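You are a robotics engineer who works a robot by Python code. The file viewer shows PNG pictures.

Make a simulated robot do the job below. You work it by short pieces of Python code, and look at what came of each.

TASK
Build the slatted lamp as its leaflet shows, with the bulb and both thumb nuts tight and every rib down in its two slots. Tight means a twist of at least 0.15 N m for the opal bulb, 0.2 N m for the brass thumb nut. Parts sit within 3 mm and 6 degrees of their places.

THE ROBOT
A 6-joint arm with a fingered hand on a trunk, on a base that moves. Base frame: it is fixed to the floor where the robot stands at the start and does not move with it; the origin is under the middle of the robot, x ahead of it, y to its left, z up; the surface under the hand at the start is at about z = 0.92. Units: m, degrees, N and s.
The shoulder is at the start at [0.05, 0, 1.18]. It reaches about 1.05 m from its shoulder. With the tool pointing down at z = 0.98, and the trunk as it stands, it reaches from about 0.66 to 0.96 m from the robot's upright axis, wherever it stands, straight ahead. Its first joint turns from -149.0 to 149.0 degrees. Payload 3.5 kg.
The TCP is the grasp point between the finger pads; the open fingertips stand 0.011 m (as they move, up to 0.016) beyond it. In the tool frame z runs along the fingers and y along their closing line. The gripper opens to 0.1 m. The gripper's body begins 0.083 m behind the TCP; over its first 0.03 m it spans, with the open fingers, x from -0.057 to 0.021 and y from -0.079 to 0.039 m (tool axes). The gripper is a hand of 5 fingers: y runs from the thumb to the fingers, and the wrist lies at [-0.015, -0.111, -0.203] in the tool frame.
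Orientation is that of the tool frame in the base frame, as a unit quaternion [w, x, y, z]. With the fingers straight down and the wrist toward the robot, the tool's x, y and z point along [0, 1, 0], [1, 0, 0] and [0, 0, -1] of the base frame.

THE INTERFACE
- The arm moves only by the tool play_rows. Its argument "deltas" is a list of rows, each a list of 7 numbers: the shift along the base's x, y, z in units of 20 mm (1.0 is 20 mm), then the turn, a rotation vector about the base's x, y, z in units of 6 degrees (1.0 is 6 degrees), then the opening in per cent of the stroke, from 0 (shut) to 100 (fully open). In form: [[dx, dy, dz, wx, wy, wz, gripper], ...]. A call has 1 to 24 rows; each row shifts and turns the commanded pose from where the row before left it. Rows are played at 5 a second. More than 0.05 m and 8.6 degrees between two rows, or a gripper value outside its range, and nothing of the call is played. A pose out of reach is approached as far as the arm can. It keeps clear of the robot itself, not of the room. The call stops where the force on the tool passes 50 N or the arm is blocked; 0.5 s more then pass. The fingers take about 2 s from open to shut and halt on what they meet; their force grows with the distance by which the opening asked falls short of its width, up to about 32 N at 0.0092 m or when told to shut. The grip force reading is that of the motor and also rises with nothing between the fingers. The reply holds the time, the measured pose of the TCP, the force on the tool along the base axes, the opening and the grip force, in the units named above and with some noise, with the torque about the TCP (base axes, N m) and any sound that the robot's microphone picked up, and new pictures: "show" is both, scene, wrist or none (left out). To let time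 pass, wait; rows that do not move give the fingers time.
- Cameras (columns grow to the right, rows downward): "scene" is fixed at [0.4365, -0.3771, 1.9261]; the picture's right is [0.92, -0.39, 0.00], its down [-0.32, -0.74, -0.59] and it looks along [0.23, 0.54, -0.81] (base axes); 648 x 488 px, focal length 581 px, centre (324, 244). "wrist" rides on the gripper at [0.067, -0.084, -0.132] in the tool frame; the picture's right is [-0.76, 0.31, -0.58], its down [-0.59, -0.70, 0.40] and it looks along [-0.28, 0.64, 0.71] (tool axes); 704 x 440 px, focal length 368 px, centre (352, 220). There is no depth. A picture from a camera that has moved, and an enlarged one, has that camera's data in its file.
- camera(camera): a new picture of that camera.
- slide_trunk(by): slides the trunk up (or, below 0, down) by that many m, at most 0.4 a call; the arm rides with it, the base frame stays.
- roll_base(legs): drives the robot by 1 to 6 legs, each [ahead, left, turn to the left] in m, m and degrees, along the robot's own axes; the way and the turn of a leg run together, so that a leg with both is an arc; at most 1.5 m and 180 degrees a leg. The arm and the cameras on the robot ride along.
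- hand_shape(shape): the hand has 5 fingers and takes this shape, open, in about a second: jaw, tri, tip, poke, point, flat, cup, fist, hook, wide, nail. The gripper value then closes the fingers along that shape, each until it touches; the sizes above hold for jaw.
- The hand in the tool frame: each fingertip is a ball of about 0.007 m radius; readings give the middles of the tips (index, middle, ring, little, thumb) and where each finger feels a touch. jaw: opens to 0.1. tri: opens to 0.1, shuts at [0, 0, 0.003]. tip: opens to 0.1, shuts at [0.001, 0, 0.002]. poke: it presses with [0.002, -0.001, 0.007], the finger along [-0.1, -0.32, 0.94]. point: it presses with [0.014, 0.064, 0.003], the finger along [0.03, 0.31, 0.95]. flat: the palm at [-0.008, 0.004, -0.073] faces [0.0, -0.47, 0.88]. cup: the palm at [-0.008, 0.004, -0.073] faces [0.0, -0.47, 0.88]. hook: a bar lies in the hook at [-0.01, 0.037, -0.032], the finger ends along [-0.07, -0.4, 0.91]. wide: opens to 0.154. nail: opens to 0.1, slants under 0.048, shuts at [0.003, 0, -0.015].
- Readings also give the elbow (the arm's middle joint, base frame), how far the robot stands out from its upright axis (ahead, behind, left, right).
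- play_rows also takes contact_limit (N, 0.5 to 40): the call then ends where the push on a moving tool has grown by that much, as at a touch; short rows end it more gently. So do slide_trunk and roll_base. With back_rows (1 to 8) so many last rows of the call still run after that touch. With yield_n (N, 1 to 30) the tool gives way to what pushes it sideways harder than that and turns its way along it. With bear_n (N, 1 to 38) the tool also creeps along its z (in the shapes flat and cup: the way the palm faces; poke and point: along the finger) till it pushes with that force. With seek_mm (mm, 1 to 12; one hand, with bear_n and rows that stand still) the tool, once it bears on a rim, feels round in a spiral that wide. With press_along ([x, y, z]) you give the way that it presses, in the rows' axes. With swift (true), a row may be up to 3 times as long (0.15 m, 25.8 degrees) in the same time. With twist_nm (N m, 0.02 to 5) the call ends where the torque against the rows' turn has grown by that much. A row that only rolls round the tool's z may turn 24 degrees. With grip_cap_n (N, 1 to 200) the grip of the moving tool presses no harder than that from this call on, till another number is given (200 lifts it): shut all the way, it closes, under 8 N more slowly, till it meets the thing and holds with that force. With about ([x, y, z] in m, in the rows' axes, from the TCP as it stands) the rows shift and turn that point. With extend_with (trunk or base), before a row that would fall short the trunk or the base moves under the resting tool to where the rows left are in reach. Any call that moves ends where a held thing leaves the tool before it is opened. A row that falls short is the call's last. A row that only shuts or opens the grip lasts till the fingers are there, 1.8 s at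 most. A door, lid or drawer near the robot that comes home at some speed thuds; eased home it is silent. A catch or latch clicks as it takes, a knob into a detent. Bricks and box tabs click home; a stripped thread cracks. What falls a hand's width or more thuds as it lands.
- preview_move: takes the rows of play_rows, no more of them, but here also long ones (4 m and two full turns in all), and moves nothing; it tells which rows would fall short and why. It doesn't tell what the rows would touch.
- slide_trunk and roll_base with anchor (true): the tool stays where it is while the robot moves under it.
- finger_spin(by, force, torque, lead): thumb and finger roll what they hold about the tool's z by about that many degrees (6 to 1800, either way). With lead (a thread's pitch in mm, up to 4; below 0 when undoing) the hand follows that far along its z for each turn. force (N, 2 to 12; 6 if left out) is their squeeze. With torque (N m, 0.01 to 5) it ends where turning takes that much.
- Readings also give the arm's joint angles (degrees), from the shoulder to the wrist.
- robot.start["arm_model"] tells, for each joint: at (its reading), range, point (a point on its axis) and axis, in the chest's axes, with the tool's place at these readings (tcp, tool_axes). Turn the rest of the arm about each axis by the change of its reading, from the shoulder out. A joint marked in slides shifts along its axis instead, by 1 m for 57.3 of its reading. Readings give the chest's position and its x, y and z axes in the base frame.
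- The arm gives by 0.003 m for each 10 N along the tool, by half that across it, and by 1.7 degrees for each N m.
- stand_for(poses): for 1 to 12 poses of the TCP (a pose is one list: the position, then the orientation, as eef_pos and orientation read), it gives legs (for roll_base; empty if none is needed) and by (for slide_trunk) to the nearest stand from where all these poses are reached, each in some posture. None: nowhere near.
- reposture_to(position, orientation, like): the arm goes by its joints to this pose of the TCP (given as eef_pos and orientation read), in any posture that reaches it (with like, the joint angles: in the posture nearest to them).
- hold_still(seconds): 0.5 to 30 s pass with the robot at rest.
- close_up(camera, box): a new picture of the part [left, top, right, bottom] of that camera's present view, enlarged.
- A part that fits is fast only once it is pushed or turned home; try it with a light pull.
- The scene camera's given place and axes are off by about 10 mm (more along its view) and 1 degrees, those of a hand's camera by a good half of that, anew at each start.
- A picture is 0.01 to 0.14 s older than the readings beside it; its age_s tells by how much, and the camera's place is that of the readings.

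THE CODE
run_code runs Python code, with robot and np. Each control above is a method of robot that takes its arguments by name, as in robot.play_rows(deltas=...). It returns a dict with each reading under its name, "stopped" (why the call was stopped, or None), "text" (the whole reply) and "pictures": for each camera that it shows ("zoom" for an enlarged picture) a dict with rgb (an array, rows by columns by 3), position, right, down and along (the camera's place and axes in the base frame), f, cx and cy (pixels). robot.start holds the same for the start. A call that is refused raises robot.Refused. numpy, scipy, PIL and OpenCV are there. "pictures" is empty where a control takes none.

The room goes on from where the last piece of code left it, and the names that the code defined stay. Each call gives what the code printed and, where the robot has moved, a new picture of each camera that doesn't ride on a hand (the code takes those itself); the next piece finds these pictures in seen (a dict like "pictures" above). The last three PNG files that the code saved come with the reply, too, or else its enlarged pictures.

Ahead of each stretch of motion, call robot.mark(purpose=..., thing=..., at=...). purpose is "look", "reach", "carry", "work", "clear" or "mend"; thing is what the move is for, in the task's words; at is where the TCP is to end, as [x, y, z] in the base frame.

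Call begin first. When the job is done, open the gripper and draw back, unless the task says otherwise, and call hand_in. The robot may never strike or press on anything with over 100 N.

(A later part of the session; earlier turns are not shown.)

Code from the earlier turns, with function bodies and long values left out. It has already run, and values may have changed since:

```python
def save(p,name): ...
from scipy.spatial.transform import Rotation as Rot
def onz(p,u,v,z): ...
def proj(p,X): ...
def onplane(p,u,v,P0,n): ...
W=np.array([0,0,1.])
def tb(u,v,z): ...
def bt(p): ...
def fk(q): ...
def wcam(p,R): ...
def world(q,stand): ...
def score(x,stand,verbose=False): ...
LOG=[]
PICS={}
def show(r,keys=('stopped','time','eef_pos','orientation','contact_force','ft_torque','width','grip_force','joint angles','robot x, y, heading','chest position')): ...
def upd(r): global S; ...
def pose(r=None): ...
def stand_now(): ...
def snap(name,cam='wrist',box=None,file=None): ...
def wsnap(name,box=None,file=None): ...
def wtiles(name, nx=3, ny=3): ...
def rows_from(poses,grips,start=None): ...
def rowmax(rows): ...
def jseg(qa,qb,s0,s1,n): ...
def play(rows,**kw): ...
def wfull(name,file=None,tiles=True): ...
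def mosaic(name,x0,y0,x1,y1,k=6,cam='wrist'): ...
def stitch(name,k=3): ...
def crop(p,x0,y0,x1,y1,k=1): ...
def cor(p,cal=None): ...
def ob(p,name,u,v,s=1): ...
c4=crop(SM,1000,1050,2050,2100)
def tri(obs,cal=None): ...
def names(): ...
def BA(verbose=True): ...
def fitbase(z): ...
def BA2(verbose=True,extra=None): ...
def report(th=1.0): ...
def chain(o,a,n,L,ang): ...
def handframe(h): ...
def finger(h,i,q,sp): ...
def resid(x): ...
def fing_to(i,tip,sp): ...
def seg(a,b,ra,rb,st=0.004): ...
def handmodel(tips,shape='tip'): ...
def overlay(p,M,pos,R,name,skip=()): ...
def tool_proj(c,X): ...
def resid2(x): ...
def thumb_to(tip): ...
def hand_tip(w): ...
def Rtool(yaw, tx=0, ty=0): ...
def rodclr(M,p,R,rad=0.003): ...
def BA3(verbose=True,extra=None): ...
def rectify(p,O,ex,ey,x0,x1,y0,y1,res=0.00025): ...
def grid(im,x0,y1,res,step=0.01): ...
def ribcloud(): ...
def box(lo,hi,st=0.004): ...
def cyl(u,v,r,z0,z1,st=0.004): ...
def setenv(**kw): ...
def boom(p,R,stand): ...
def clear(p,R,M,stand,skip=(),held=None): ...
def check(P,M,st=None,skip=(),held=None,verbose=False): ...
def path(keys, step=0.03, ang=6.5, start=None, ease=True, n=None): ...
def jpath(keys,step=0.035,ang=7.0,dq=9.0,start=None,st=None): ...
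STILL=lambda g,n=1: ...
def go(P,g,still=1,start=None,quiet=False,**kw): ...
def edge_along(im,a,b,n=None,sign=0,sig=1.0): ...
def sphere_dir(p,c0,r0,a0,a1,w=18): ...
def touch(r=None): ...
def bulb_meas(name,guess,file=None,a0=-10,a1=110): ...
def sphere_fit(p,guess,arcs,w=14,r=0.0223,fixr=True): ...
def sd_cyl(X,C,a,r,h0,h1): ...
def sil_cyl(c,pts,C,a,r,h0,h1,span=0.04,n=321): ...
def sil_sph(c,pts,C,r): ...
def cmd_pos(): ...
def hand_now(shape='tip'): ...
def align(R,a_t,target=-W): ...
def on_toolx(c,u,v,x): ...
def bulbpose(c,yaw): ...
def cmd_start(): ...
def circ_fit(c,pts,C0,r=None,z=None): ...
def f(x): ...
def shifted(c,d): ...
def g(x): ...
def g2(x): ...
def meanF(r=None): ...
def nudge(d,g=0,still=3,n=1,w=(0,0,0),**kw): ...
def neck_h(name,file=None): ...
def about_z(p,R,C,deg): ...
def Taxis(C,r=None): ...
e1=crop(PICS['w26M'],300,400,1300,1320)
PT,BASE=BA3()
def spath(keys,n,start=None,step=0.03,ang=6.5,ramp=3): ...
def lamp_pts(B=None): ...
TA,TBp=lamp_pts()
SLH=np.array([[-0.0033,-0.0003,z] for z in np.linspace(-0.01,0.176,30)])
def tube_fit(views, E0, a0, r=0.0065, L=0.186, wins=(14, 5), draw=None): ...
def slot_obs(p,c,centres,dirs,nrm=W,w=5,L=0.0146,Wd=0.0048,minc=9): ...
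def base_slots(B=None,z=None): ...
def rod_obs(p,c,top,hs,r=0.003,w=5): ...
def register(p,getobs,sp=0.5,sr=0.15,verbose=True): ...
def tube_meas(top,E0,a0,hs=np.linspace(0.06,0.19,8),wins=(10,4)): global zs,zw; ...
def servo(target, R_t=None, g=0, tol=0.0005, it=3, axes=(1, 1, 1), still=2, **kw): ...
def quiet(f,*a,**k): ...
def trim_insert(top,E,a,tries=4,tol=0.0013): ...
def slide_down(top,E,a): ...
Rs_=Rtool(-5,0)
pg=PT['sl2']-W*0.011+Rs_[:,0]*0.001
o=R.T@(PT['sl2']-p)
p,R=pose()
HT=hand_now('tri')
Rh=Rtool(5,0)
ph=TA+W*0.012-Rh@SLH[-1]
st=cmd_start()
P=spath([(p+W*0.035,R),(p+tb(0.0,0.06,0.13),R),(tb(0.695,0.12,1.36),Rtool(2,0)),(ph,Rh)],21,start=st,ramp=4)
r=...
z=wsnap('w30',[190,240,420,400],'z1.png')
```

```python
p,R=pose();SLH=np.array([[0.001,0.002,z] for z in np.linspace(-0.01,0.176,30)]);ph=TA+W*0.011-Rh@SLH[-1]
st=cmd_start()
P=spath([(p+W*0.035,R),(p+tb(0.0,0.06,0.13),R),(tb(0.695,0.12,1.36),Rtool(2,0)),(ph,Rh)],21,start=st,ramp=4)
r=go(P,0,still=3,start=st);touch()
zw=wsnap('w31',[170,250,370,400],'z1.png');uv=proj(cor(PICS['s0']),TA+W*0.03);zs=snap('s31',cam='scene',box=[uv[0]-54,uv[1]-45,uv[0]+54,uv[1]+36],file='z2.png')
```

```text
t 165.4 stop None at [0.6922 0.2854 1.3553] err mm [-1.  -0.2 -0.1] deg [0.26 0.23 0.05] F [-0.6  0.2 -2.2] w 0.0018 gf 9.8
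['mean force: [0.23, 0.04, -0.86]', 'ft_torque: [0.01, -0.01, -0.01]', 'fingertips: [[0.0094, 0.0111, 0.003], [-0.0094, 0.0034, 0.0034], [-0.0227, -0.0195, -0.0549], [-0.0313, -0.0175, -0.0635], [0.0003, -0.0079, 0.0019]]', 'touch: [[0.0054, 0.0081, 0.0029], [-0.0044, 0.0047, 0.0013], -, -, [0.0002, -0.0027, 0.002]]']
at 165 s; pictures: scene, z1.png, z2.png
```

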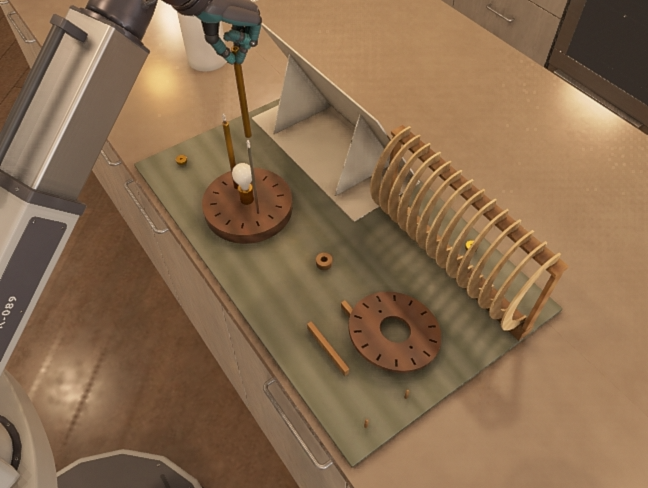

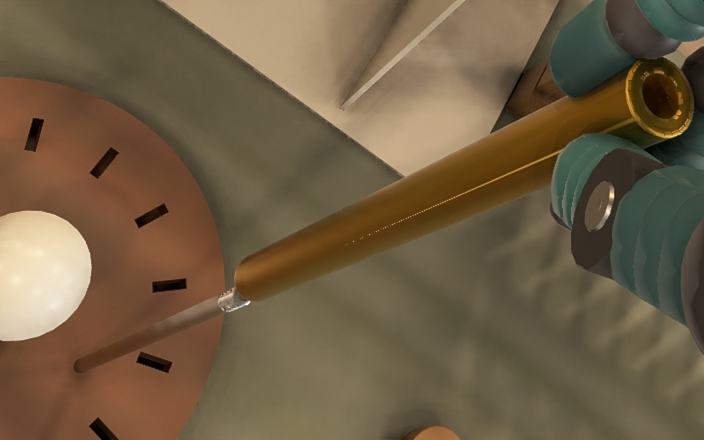

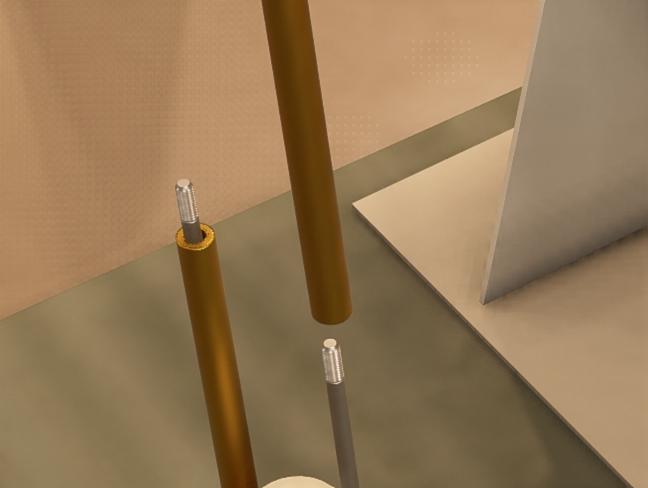

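```python
E0=tri([(zw,254,279),(zs,331,311)]);p,R=pose()
E,a=tube_meas(TA,E0,p+R@[0.002,0.004,0]-E0,wins=(14,8,4))
E,a,r=trim_insert(TA,E,a,tries=3,tol=0.0011)
if r is not None:
    E,a=tube_meas(TA,E+(pose()[0]-np.array(LOG[-2]['eef_pos'])),a,wins=(14,8,4))
```

```text
reg n 76 shift [0.03 0.02 0.14] rot [ 0.003 -0.083  0.094] med 0.38
reg n 12 shift [ 0.42 -0.31 -0.  ] rot [-0.    -0.    -0.001] med 0.67
end-rod [ 2.58  1.42 11.5 ] axis [-0.0086 -0.0024  1.    ] 0.17 0.46
cmd [-2.6 -1.4 -9.3] got [ -2.6  -0.7 -10.3] end-rod [ 0.5 -0.6  3. ] [-0.0086 -0.0018  1.    ] 165.9
t 166.9 stop stopped in row 3: the force on the tool changed by as much as was asked; the commanded pose now lies on the row's line, as far along as the tool got at [0.6907 0.2849 1.342 ] err mm [ 1.3 -0.1  9. ] deg [0. 0. 0.] F [ 0.6  0.5 -1.5] w 0.0023 gf 10.0
reg n 76 shift [-0.13 -0.4  -0.09] rot [-0.02  -0.042  0.186] med 0.41
reg n 12 shift [ 0.45 -0.35  0.  ] rot [-0.    -0.001 -0.001] med 0.96
end-rod [ 1.83 -1.92  0.76] axis [-0.0176  0.0081  0.9998] 0.15 0.32
at 167 s; pictures: scene, z1.png
```

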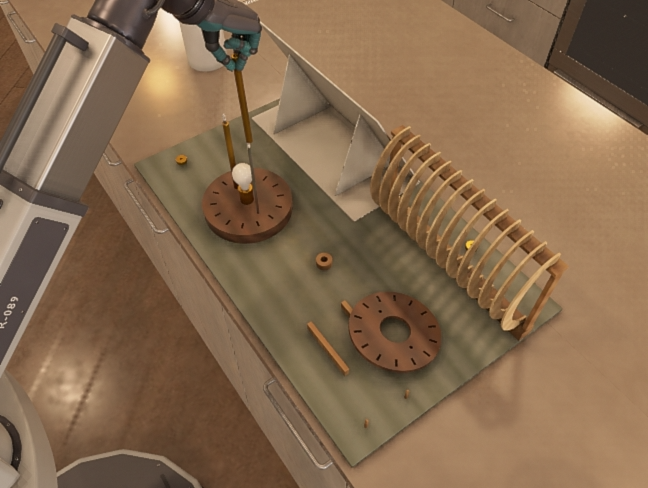

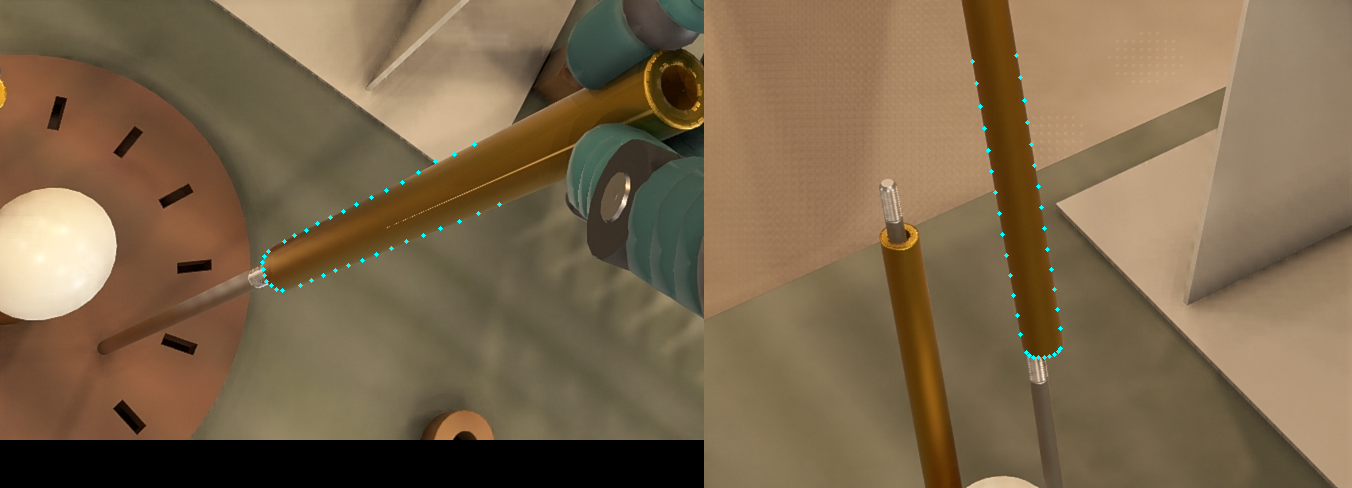

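```python
for k in range(3):
    p,R=pose();d=(TA-E)*[1,1,0]
    if np.linalg.norm(d)>0.0012: P=[(p+d*0.7+W*0.0015,R),(p+d+W*0.001,R),(p+d-W*0.001,R),(p+d-W*0.004,R),(p+d-W*0.008,R),(p+d-W*0.012,R)]
    else: P=[(p-W*x,R) for x in (0.004,0.008,0.012)]
    r=go(P,0,still=0,contact_limit=3.0);p2,R2=pose()
    E,a=quiet(tube_meas,TA,E+(p2-p),a,wins=(14,8,4));print((bt(E-TA)*1000).round(1),bt(a))
    if E[2]-TA[2]<-0.005: break
```

```text
t 168.8 stop None at [0.6885 0.2881 1.33  ] err mm [-0.3  1.3  0. ] deg [0. 0. 0.] F [-0.7  0.8 -1. ] w 0.0023 gf 9.9
[  0.4   0.5 -10.9] [-0.0131  0.0044  0.9999]
at 169 s; pictures: scene, z1.png
```

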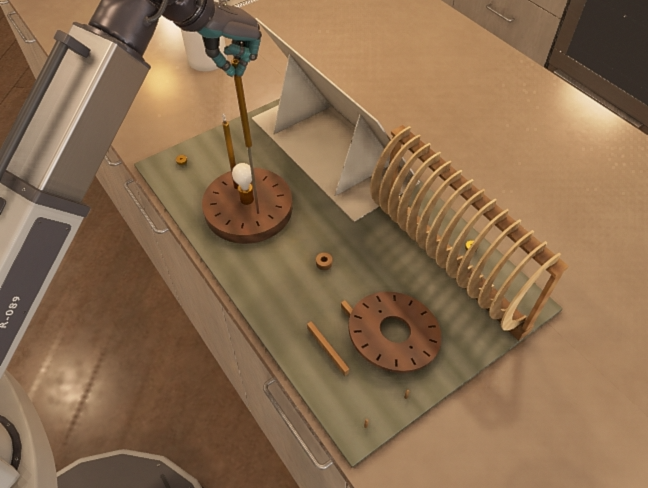

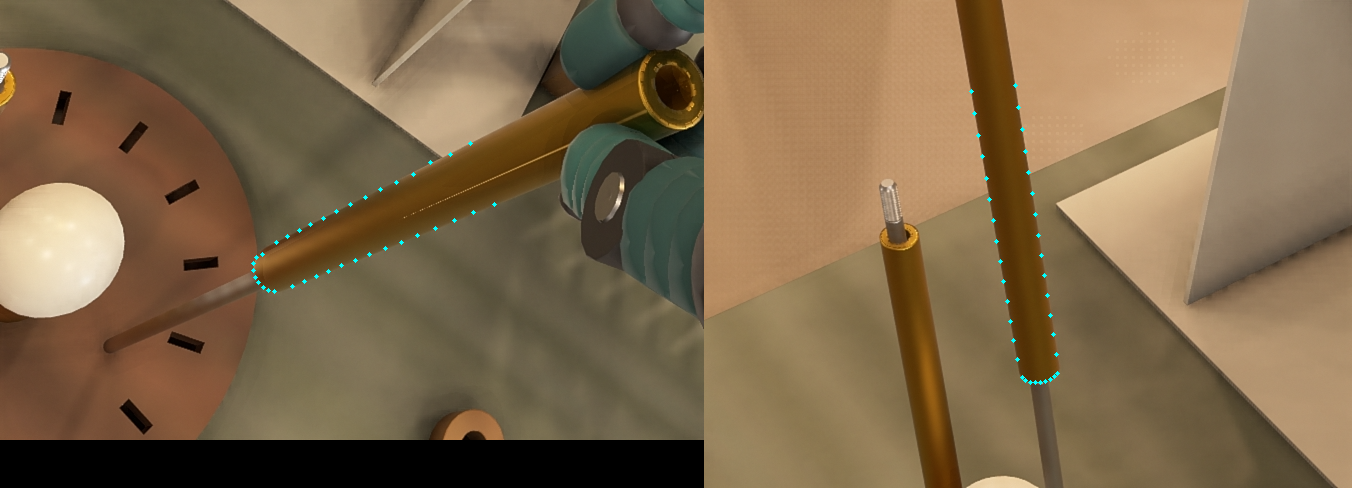

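```python
r=slide_down(TA,E,a);touch()
RP=np.array([PT[f'r{k}'] for k in range(14)]);Rc=RP.mean(0);nr=np.linalg.svd(RP-Rc)[2][2];nr*=np.sign(nr[2])
hd=PT['h0']-PT['h1'];print('ring centre',bt(Rc),'normal',bt(nr),'slot r',np.linalg.norm(RP-Rc,axis=1).mean(),'holes',np.linalg.norm(hd),bt(hd/np.linalg.norm(hd)))
c=cor(c4)
print('outer',[round(np.linalg.norm(onplane(c,*uv,Rc,nr)-Rc),4) for uv in [(545,100),(867,370),(315,300),(630,573),(400,465)]])
print('inner',[round(np.linalg.norm(onplane(c,*uv,Rc,nr)-Rc),4) for uv in [(580,245),(686,338),(498,312),(605,406)]])
c=cor(e1);X=onplane(c,330,302,Rc,nr);print(np.linalg.norm(X-Rc));print([(t,proj(c,X-nr*t).round(1)) for t in (0.006,0.008,0.01)])
print('hole D',np.linalg.norm(onplane(cor(c4),674.5,433,Rc,nr)-onplane(cor(c4),698,433,Rc,nr)))
print('stick',bt(onz(cor(c4),280,162,0.945)),bt(onz(cor(c4),77,288,0.945)),bt(onz(cor(c4),302,571,0.945)))
save(crop(PICS['w26M'],130,230,900,760,2),'z1.png')
```

```text
t 171.2 stop stopped in row 8: the force on the tool passed its limit at 59 N (the readings are from after the stop); the commanded pose is now the measured one at [0.6886 0.2814 1.244 ] err mm [-1.7 -5.4 98.1] deg [-1.33  0.29 -0.15] F [-4.  -2.2  4.2] w 0.0027 gf 10.3
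[-3.9572 -2.2137  4.2   ]
['ft_torque: [-0.24, 0.24, -0.03]', 'fingertips: [[0.0079, 0.0064, 0.0026], [-0.0095, -0.0008, 0.0003], [-0.0227, -0.0195, -0.0549], [-0.0313, -0.0175, -0.0635], [0.0012, -0.0154, 0.0043]]', 'touch: [[0.0038, 0.0018, 0.0038], [-0.0045, -0.001, 0.0001], -, -, [0.0015, -0.022, -0.0854]]', 'stopped in row 8: the force on the tool passed its limit at 59 N (the readings are from after the stop); the commanded pose is now the measured one']
ring centre [ 0.7615 -0.0975  0.9528] normal [0.157  0.0037 0.9876] slot r 0.07299128306887917 holes 0.09205955863593146 [ 0.0074  0.9999 -0.0077]
outer [np.float64(0.0876), np.float64(0.0875), np.float64(0.0875), np.float64(0.0878), np.float64(0.0846)]
inner [np.float64(0.0298), np.float64(0.0299), np.float64(0.0298), np.float64(0.0301)]
0.08740264789659574
[(0.006, array([322.9, 311.7])), (0.008, array([320.6, 314.9])), (0.01, array([318.2, 318. ]))]
hole D 0.007431131913016073
stick [0.7194 0.0096 0.945 ] [0.6392 0.0089 0.945 ] [ 0.6404 -0.1098  0.945 ]
at 171 s; hardest force stop 59 N; pictures: scene, z1.png
```

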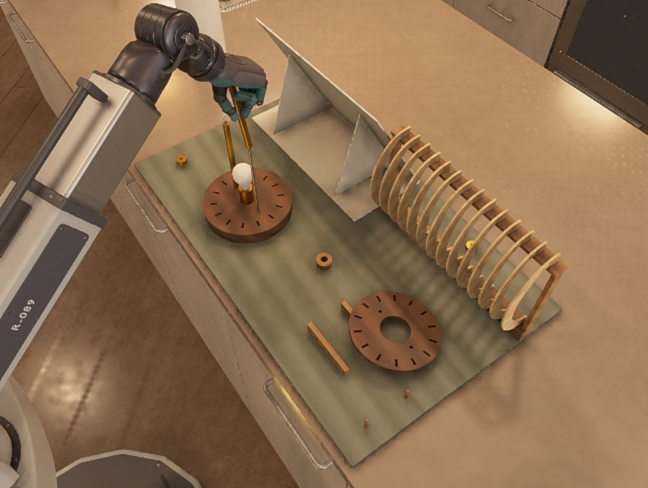

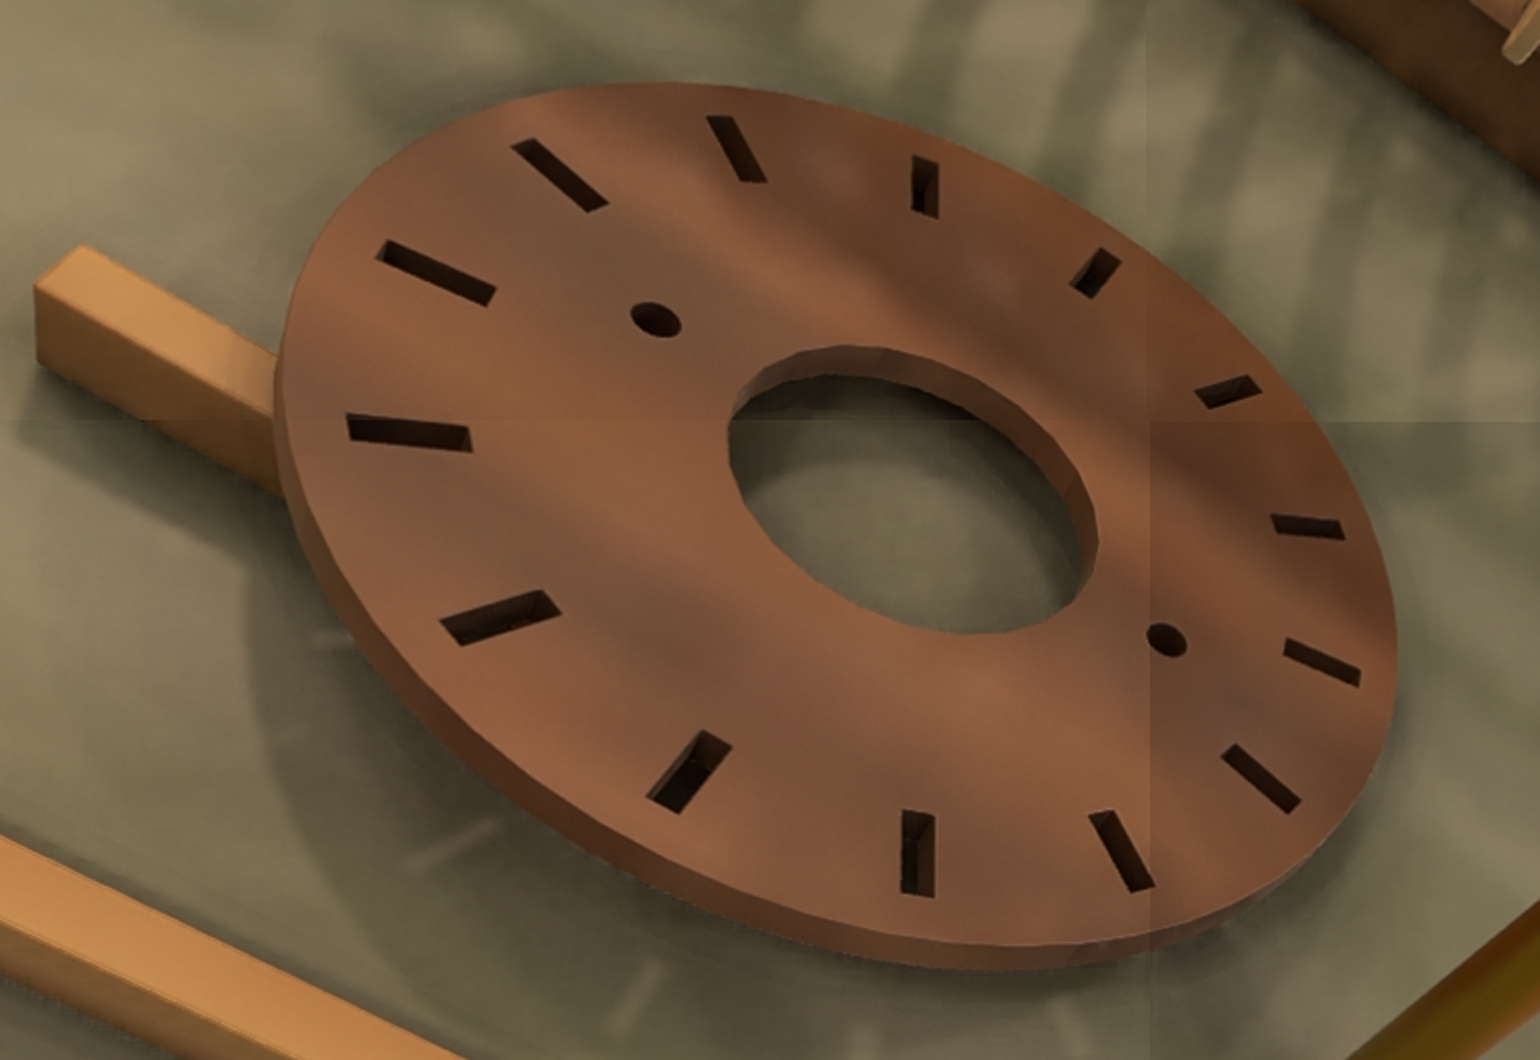

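```python
big=mosaic('s32',195,45,305,250,cam='scene');save(big,'z1.png')
wsnap('w32',file='z2.png');wsnap('w32z',[200,200,440,420],'z3.png')
print(S['text'])
```

```text
time: 171.2
eef_pos: [0.6136, 0.4206, 1.244]
orientation: [-0.002, 0.594, 0.804, -0.013]
contact_force: [-3.4, -3.0, 4.2]
ft_torque: [-0.24, 0.24, -0.03]
width: 0.0027
grip_force: 10.3
shape: tri
fingertips: [[0.0079, 0.0064, 0.0026], [-0.0095, -0.0008, 0.0003], [-0.0227, -0.0195, -0.0549], [-0.0313, -0.0175, -0.0635], [0.0012, -0.0154, 0.0043]]
touch: [[0.0038, 0.0018, 0.0038], [-0.0045, -0.001, 0.0001], -, -, [0.0015, -0.022, -0.0854]]
joint angles: [-21.7, 115.6, 0.0, 8.2, -10.4, -81.6, 15.2]
elbow: [0.4407, 0.3266, 1.4057]
joints allow a turn about the tool's z of: [70.0, -70.0]
trunk travel left (down, up): [-0.676, 0.034]
robot x, y, heading: [-0.0018, 0.0459, 12.5]
stands out: [0.72, 0.327, 0.314, 0.31]
chest position: [0.0011, 0.051, 1.1802]
chest axes: [[0.9766, 0.2153, 0.0014], [-0.2153, 0.9766, -0.0007], [-0.0016, 0.0004, 1.0]]
stops so far: 1, the hardest at 59 N
stopped in row 8: the force on the tool passed its limit at 59 N (the readings are from after the stop); the commanded pose is now the measured one
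at 171 s; pictures: z1.png, z2.png, z3.png
```

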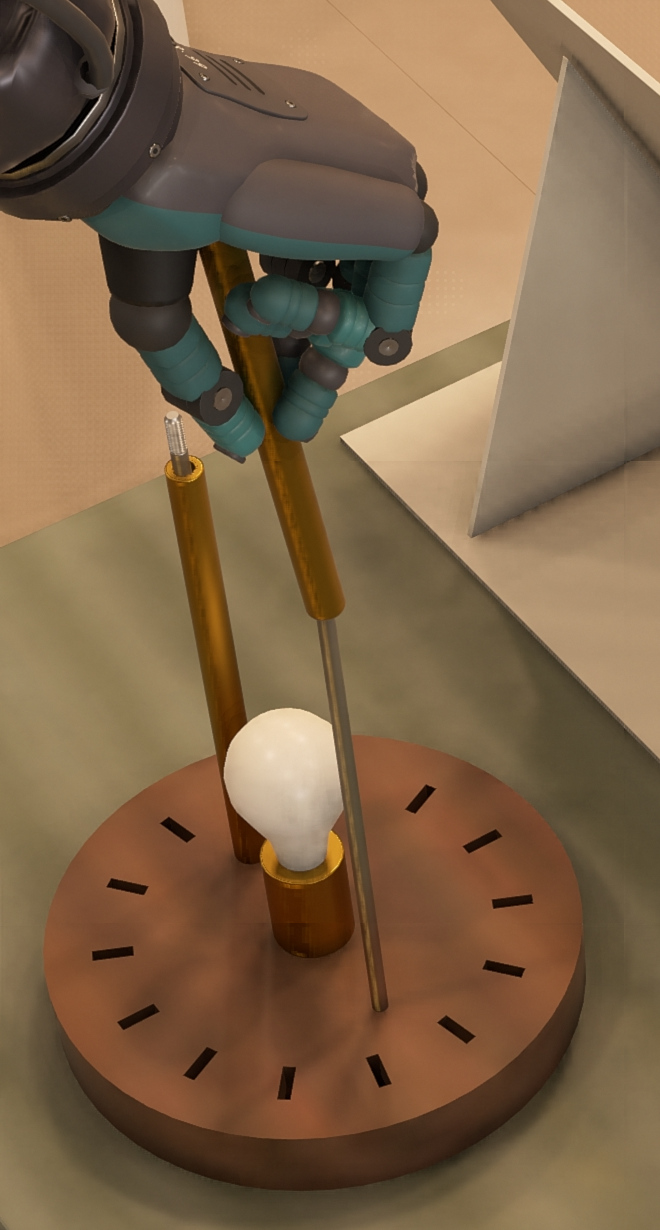

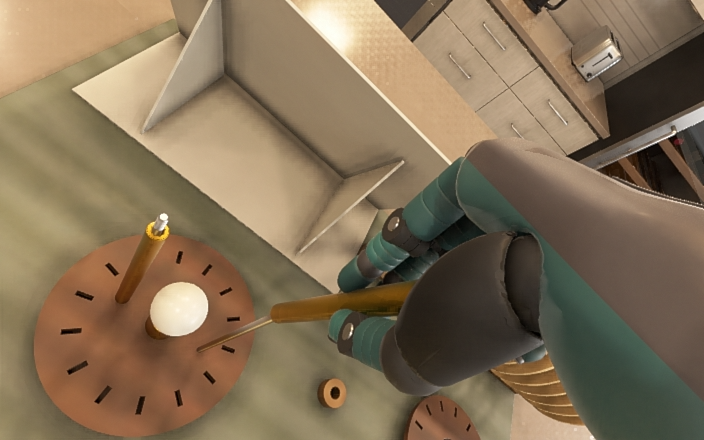

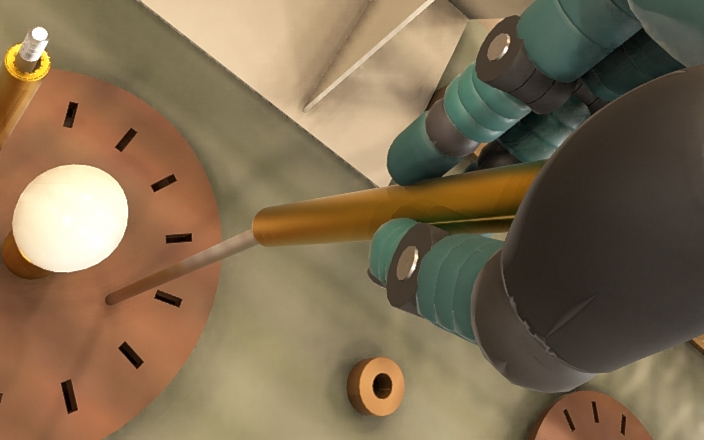

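```python
zw=PICS['w32z'];cs=cor(big)
cw=register(zw,lambda c,w:slot_obs(zw,c,*base_slots(),w=w)+rod_obs(zw,c,TA,np.linspace(0.06,0.19,8),w=w))
cs=register(big,lambda c,w:slot_obs(big,c,*base_slots(),w=w),sp=1,sr=0.03)
E0=tri([(cw,268,227),(cs,324,606)]);p,R=pose();G0=p+R@[-0.001,-0.004,0.002]
E,a,e1_,e2_=tube_fit([(cw,(0.004,0.06),True),(cs,(0.004,0.07),True)],E0,G0-E0,wins=(10,6,4));print('end-rod',bt(E-TA)*1000,'axis',bt(a),e1_,e2_)
print('rod in scene',proj(cs,[TA-W*0.02,TA-W*0.1,TA-W*0.207]))
```

```text
reg n 86 shift [-0.35 -0.39  0.18] rot [ 0.04  -0.022 -0.088] med 0.35
reg n 120 shift [-0.54 -0.11  0.31] rot [ 0.01   0.035 -0.042] med 0.36
end-rod [  0.3519   0.5036 -12.0475] axis [-0.1294 -0.0565  0.99  ] 0.1831212331828468 0.33255498769042374
rod in scene [[ 327.3265  623.9879]
 [ 351.9159  799.6115]
 [ 380.8754 1006.4465]]
at 171 s; pictures: none, as the robot has not moved
```

```python
robot.mark(purpose='mend',thing='brass sleeve',at=(TA+W*0.08).tolist())
p,R=pose();E_t=R.T@(E-p);a_t=R.T@a;R1=align(R,a_t,W);p1=TA-W*0.008-R1@E_t
print(bt(p1-p)*1000);check([(p1,R1),(p1-W*0.175,R1)],hand_now('tri'),skip=('rodA',),verbose=True)
r=go(spath([(p1,R1)],5,ramp=1),0,still=2,contact_limit=12);touch();print(meanF())
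p,R=pose()
def tube_meas2(E,a):
    global zw,zs
    uv=proj(cor(wcam(*pose())|{'cam':'wrist'}),E);zw=wsnap('tw',[uv[0]-110,uv[1]-90,uv[0]+110,min(440,uv[1]+70)])
    uv=proj(cor(PICS['s0']),E+W*0.01);zs=snap('ts',cam='scene',box=[uv[0]-54,uv[1]-45,uv[0]+54,uv[1]+36])
    cw=register(zw,lambda c,w:slot_obs(zw,c,*base_slots(),w=w)+rod_obs(zw,c,TA,np.linspace(TA[2]-E[2]+0.04,0.195,8),w=w))
    cs=register(zs,lambda c,w:rod_obs(zs,c,TA,TA[2]-E[2]+np.linspace(0.02,0.05,6),w=w),sp=1,sr=0.01)
    E,a,e1,e2=tube_fit([(cw,(0.004,0.05),True),(cs,(0.004,0.065),True)],E,a,wins=(12,8,4),draw='z1.png');print('end-rod',(bt(E-TA)*1000).round(2),'axis',bt(a),round(e1,2),round(e2,2));return E,a
E,a=tube_meas2(p+R@E_t,R@a_t)
```

```text
[11.0705  4.4806  4.3903]
[0.6997 0.2859 1.2484] [-21.8 115.4   0.   10.8 -10.6 -89.1  13.7] (0.1056, 'rodB', 'f02')
[0.6997 0.2859 1.0734] [-21.8 100.4   0.    7.7 -11.  -74.5  16.6] (0.0196, 'bulb', 'f02')
n 2 qmin [-21.8 100.4   7.7 -11.  -89.1  13.7] qmax [-21.8 115.4  10.8 -10.6 -74.5  16.6] dq 14.9 clear (0.0196, 'bulb', 'f02') at 1
t 172.9 stop None at [0.6977 0.2865 1.2475] err mm [-2.   0.6 -0.9] deg [ 0.05 -0.16 -0.03] F [-3.  -0.8 -1.6] w 0.0052 gf 10.2
['mean force: [-1.33, -2.2, -1.47]', 'ft_torque: [-0.18, 0.17, 0.01]', 'fingertips: [[0.008, 0.0064, 0.0018], [-0.0102, -0.0006, 0.0008], [-0.0227, -0.0195, -0.0549], [-0.0313, -0.0175, -0.0635], [0.0012, -0.0142, 0.0039]]', 'touch: [[0.0041, 0.0036, 0.0027], [-0.0051, -0.0011, -0.0015], -, -, [0.0011, -0.0079, 0.003]]']
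[-1.7649 -1.8693 -1.47  ]
reg n 76 shift [ 0.05 -0.07 -0.1 ] rot [-0.036 -0.061 -0.074] med 0.36
reg n 12 shift [-0.2  -0.01  0.  ] rot [0. 0. 0.] med 0.61
end-rod [  0.62   0.68 -10.86] axis [-0.0064 -0.0106  0.9999] 0.19 0.33
at 173 s; pictures: scene, z1.png
```

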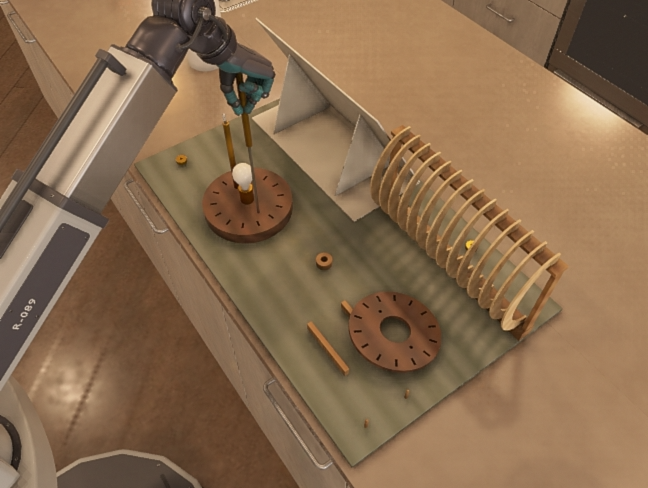

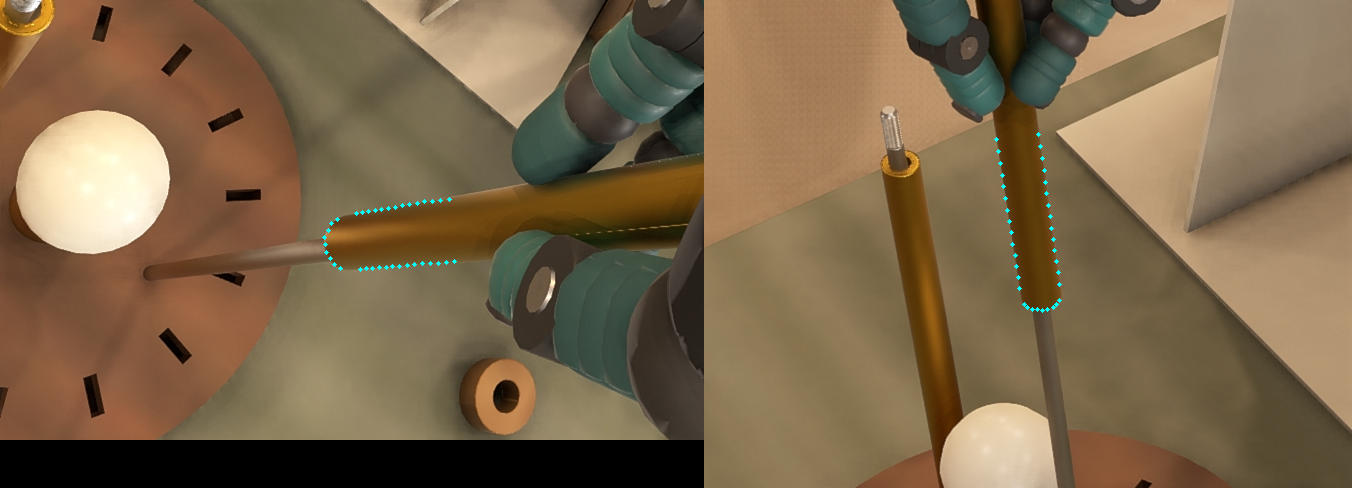

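```python
r=nudge((-1.3,-1.3,0.3),still=3)
F=meanF()
if np.hypot(F[0],F[1])>1.0: r=nudge((F[0]*0.5,F[1]*0.5,0),still=3)
p,R=pose()
r=go([(p-W*d,R) for d in (0.003,0.006,0.010,0.014)],0,still=0,contact_limit=3.5);p2,R2=pose()
E,a=tube_meas2(E+(p2-p),a)
```

```text
t 173.7 None moved [-1.3 -1.1  1. ] at [0.6965 0.2855 1.2485] F [-1.6 -0.6 -1.1] T [0.   0.16 0.01] w 0.0021 gf 9.7
t 174.6 None moved [0. 0. 0.] at [0.6965 0.2855 1.2485] F [-2.2  0.1 -1.7] T [-0.05  0.18  0.  ] w 0.0022 gf 10.2
t 175.7 stop stopped in row 3: the force on the tool changed by as much as was asked; the commanded pose now lies on the row's line, as far along as the tool got at [0.6951 0.2855 1.2464] err mm [-1.3  0.1 11.9] deg [-0.09  0.08 -0.16] F [-0.6 -1.1  0.6] w 0.005 gf 10.3
reg n 76 shift [-1.69 -0.11  1.37] rot [-0.002  0.124 -0.132] med 0.46
reg n 12 shift [-0.16 -0.01 -0.  ] rot [-0.  0.  0.] med 0.7
end-rod [  0.83   0.92 -12.96] axis [-0.0182 -0.0101  0.9998] 0.18 0.33
at 176 s; pictures: scene, z1.png
```

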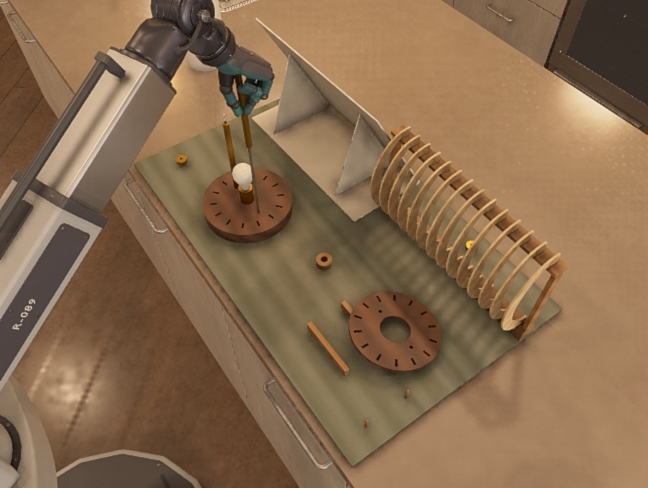

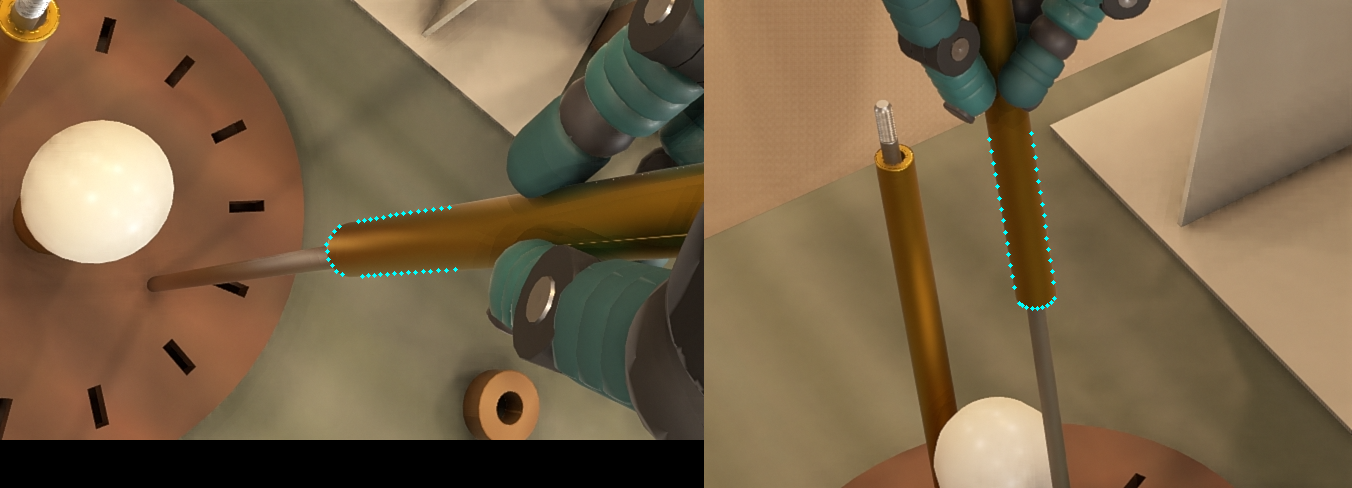

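```python
def swing(d,lever):  # rotation (table axes, deg) that moves a point `lever` below the TCP by d (mm)
    return np.degrees(np.cross([0,0,-1],np.r_[d[:2],0])/1000/lever)
w=swing(np.array([-1.8,-1.7]),0.088);print(w)
r=nudge((0,0,1.8),w=w,still=3)
E,a=tube_meas2(E+W*0.001,a)
```

```text
[-1.1069  1.172   0.    ]
t 176.7 None moved [0.1 0.9 2.1] at [0.6952 0.2864 1.2485] F [-0.7 -0.  -0.9] T [0.03 0.   0.03] w 0.0017 gf 10.4
reg n 76 shift [ 1.12  1.23 -0.23] rot [ 0.034 -0.048 -0.109] med 0.38
reg n 12 shift [-0.14 -0.01  0.  ] rot [-0.  0.  0.] med 0.62
end-rod [  0.35  -0.36 -11.52] axis [-0.0108 -0.0038  0.9999] 0.16 0.38
at 177 s; pictures: scene, z1.png
```

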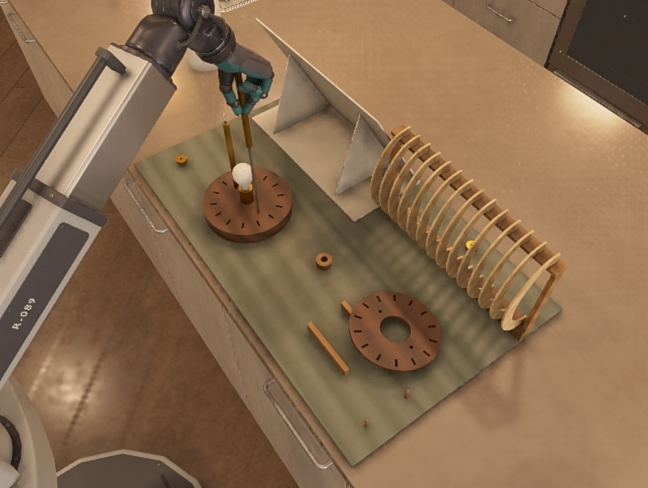

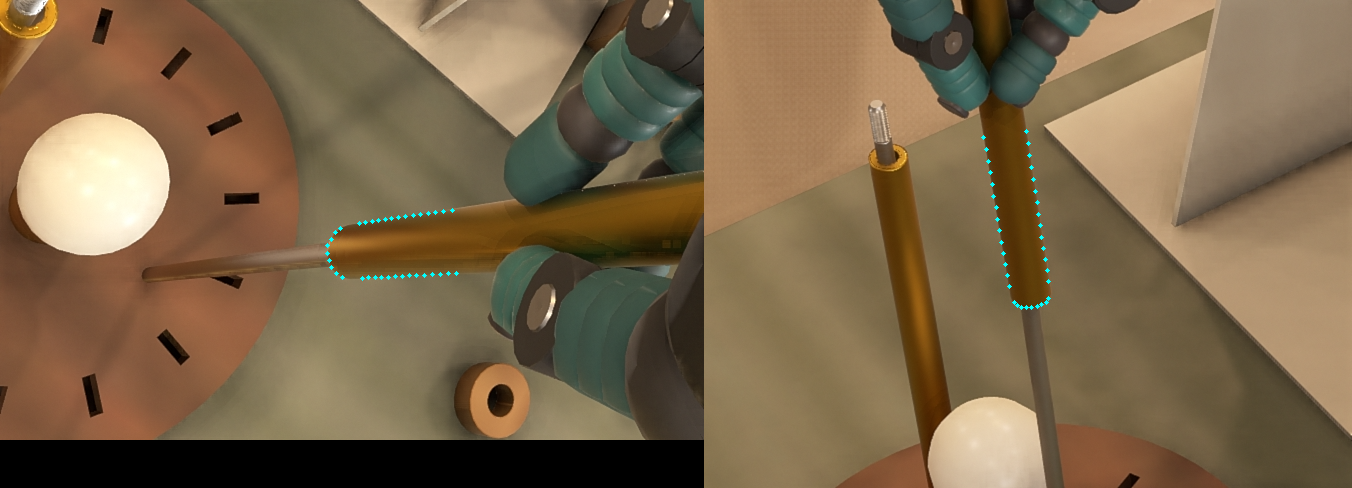

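```python
p,R=pose()
r=go([(p-W*d,R) for d in (0.004,0.008,0.012,0.016)],0,still=0,contact_limit=4);p2,R2=pose();touch()
E,a=tube_meas2(E+(p2-p),a)
```

```text
t 177.6 stop stopped in row 2: the force on the tool changed by as much as was asked; the commanded pose now lies on the row's line, as far along as the tool got at [0.6959 0.2857 1.2466] err mm [ 0.7 -0.8 14.1] deg [ 0.09  0.08 -0.01] F [-0.8  0.6  0. ] w 0.0019 gf 10.3
['ft_torque: [0.05, 0.07, -0.02]', 'fingertips: [[0.0096, 0.0068, 0.0015], [-0.0087, -0.0027, -0.0008], [-0.0227, -0.0195, -0.0549], [-0.0313, -0.0175, -0.0635], [0.001, -0.0123, 0.0034]]', 'touch: [[0.0043, 0.0038, 0.003], [-0.0051, -0.0007, -0.0024], -, -, [0.0015, -0.0076, 0.0033]]', "stopped in row 2: the force on the tool changed by as much as was asked; the commanded pose now lies on the row's line, as far along as the tool got"]
reg n 76 shift [0.17 0.15 0.08] rot [-0.037 -0.003 -0.015] med 0.45
reg n 12 shift [-0.18  0.01 -0.  ] rot [0. 0. 0.] med 0.53
end-rod [  0.71   0.   -12.82] axis [-0.0076 -0.0032  1.    ] 0.18 0.35
at 178 s; pictures: scene, z1.png
```

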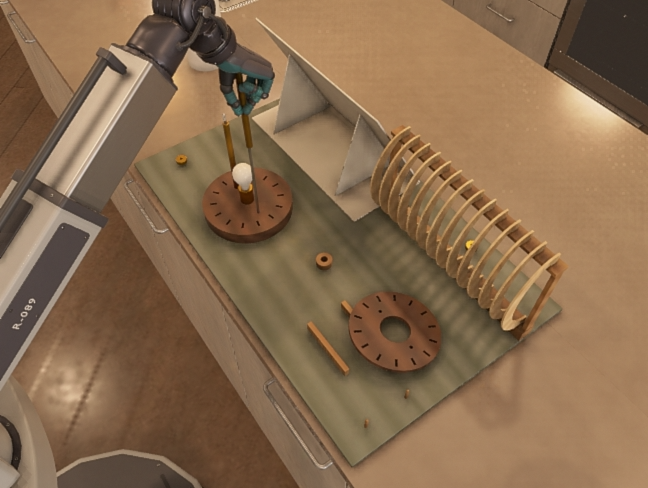

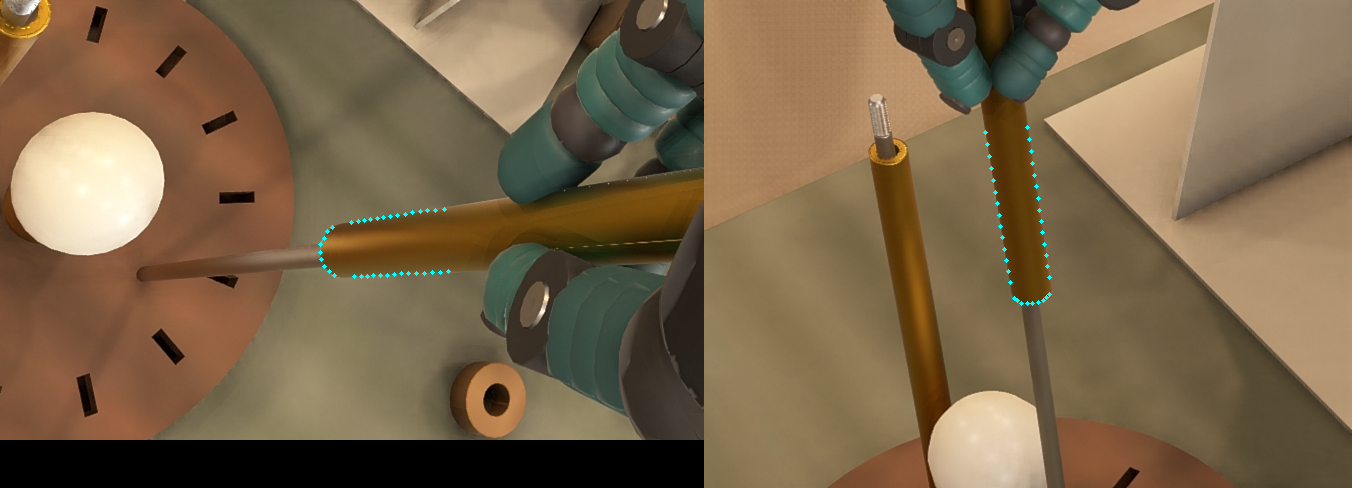

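```python
p,R=pose()
P=[(p+tb(*d)/1000,R) for d in [(-0.7,0.3,-0.3),(-1.4,0.6,-0.7),(-2.1,0.9,-1.2),(-2.6,1.1,-2),(-2.4,1.0,-4),(-1.8,0.8,-7),(-1.2,0.5,-11)]]
r=go(P,0,still=0,contact_limit=6);p2,R2=pose();touch()
E,a=tube_meas2(E+(p2-p)*[0,0,1],a)
```

```text
t 179.4 stop stopped in row 6: the force on the tool changed by as much as was asked; the commanded pose now lies on the row's line, as far along as the tool got at [0.6947 0.2867 1.2455] err mm [-0.   0.5  9.9] deg [-0.11 -0.4   0.03] F [ 0.7 -0.4  0.8] w 0.0012 gf 9.8
['ft_torque: [0.0, 0.0, 0.0]', 'fingertips: [[0.0096, 0.0068, 0.0015], [-0.0103, -0.0018, 0.0001], [-0.0227, -0.0195, -0.0549], [-0.0313, -0.0175, -0.0635], [0.0007, -0.0122, 0.0019]]', 'touch: [[0.0048, 0.0047, 0.0033], [-0.0051, -0.0001, -0.0019], -, -, [0.0011, -0.0056, 0.002]]', "stopped in row 6: the force on the tool changed by as much as was asked; the commanded pose now lies on the row's line, as far along as the tool got"]
reg n 76 shift [-0.64  0.03  0.25] rot [0.065 0.152 0.005] med 0.45
reg n 12 shift [-0.2 -0.  -0. ] rot [0. 0. 0.] med 0.52
end-rod [  0.52  -0.31 -12.72] axis [-0.0223 -0.0026  0.9997] 0.18 0.32
at 179 s; pictures: scene, z1.png
```

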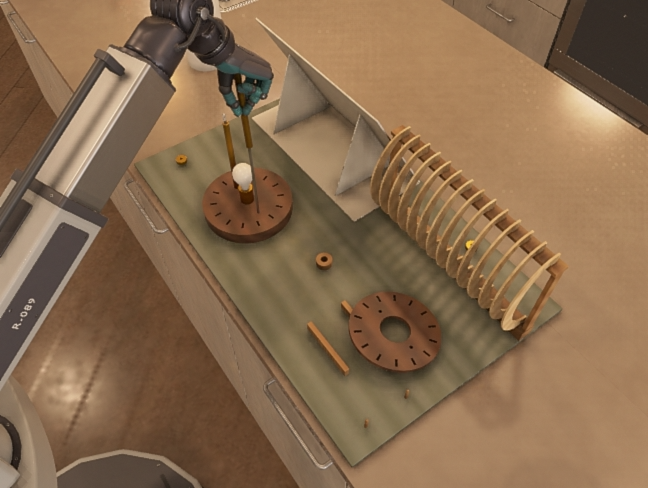

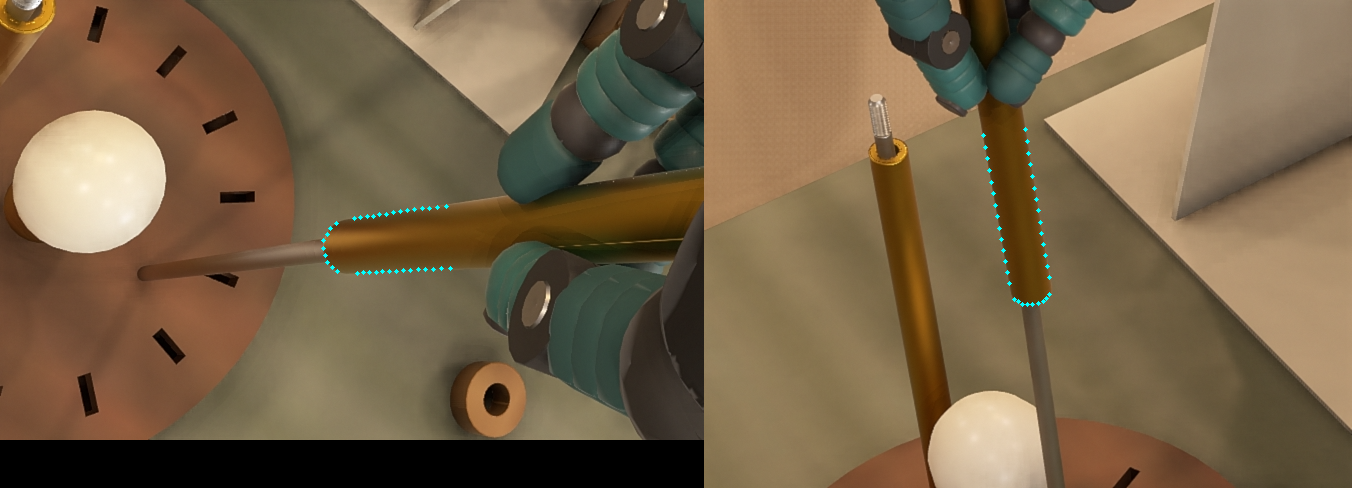

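```python
p,R=pose();at=tb(-0.066,0,1);at/=np.linalg.norm(at);E_t=R.T@(E-p);R1=align(R,R.T@a,at)
p1=TA+tb(-0.0009,0,-0.0105)-R1@E_t;print(bt(p1-p)*1000)
r=go([(p+W*0.002,R),((p+p1)/2+W*0.001,Rot.from_matrix([R,R1]).mean().as_matrix()),(p1,R1)],0,still=3);print(meanF(),bt(np.array(r['ft_torque'])))
p,R=pose();E,a=tube_meas2(p+R@E_t,at)
```

```text
[-5.336   0.5446  2.0915]
t 180.6 stop None at [0.6888 0.287  1.2472] err mm [-0.5 -0.2 -0.4] deg [ 0.23  0.13 -0.08] F [ 0.6 -0.7 -2.1] w 0.0017 gf 9.5
[ 0.8683 -0.6686 -1.    ] [-0.0378 -0.0328  0.02  ]
reg n 84 shift [-0.5  -0.03  0.2 ] rot [ 0.105  0.048 -0.027] med 0.4
reg n 12 shift [-0.19 -0.03  0.  ] rot [0. 0. 0.] med 0.53
end-rod [ -0.29   0.43 -11.34] axis [-0.0662  0.0049  0.9978] 0.2 0.32
at 181 s; pictures: scene, z1.png
```

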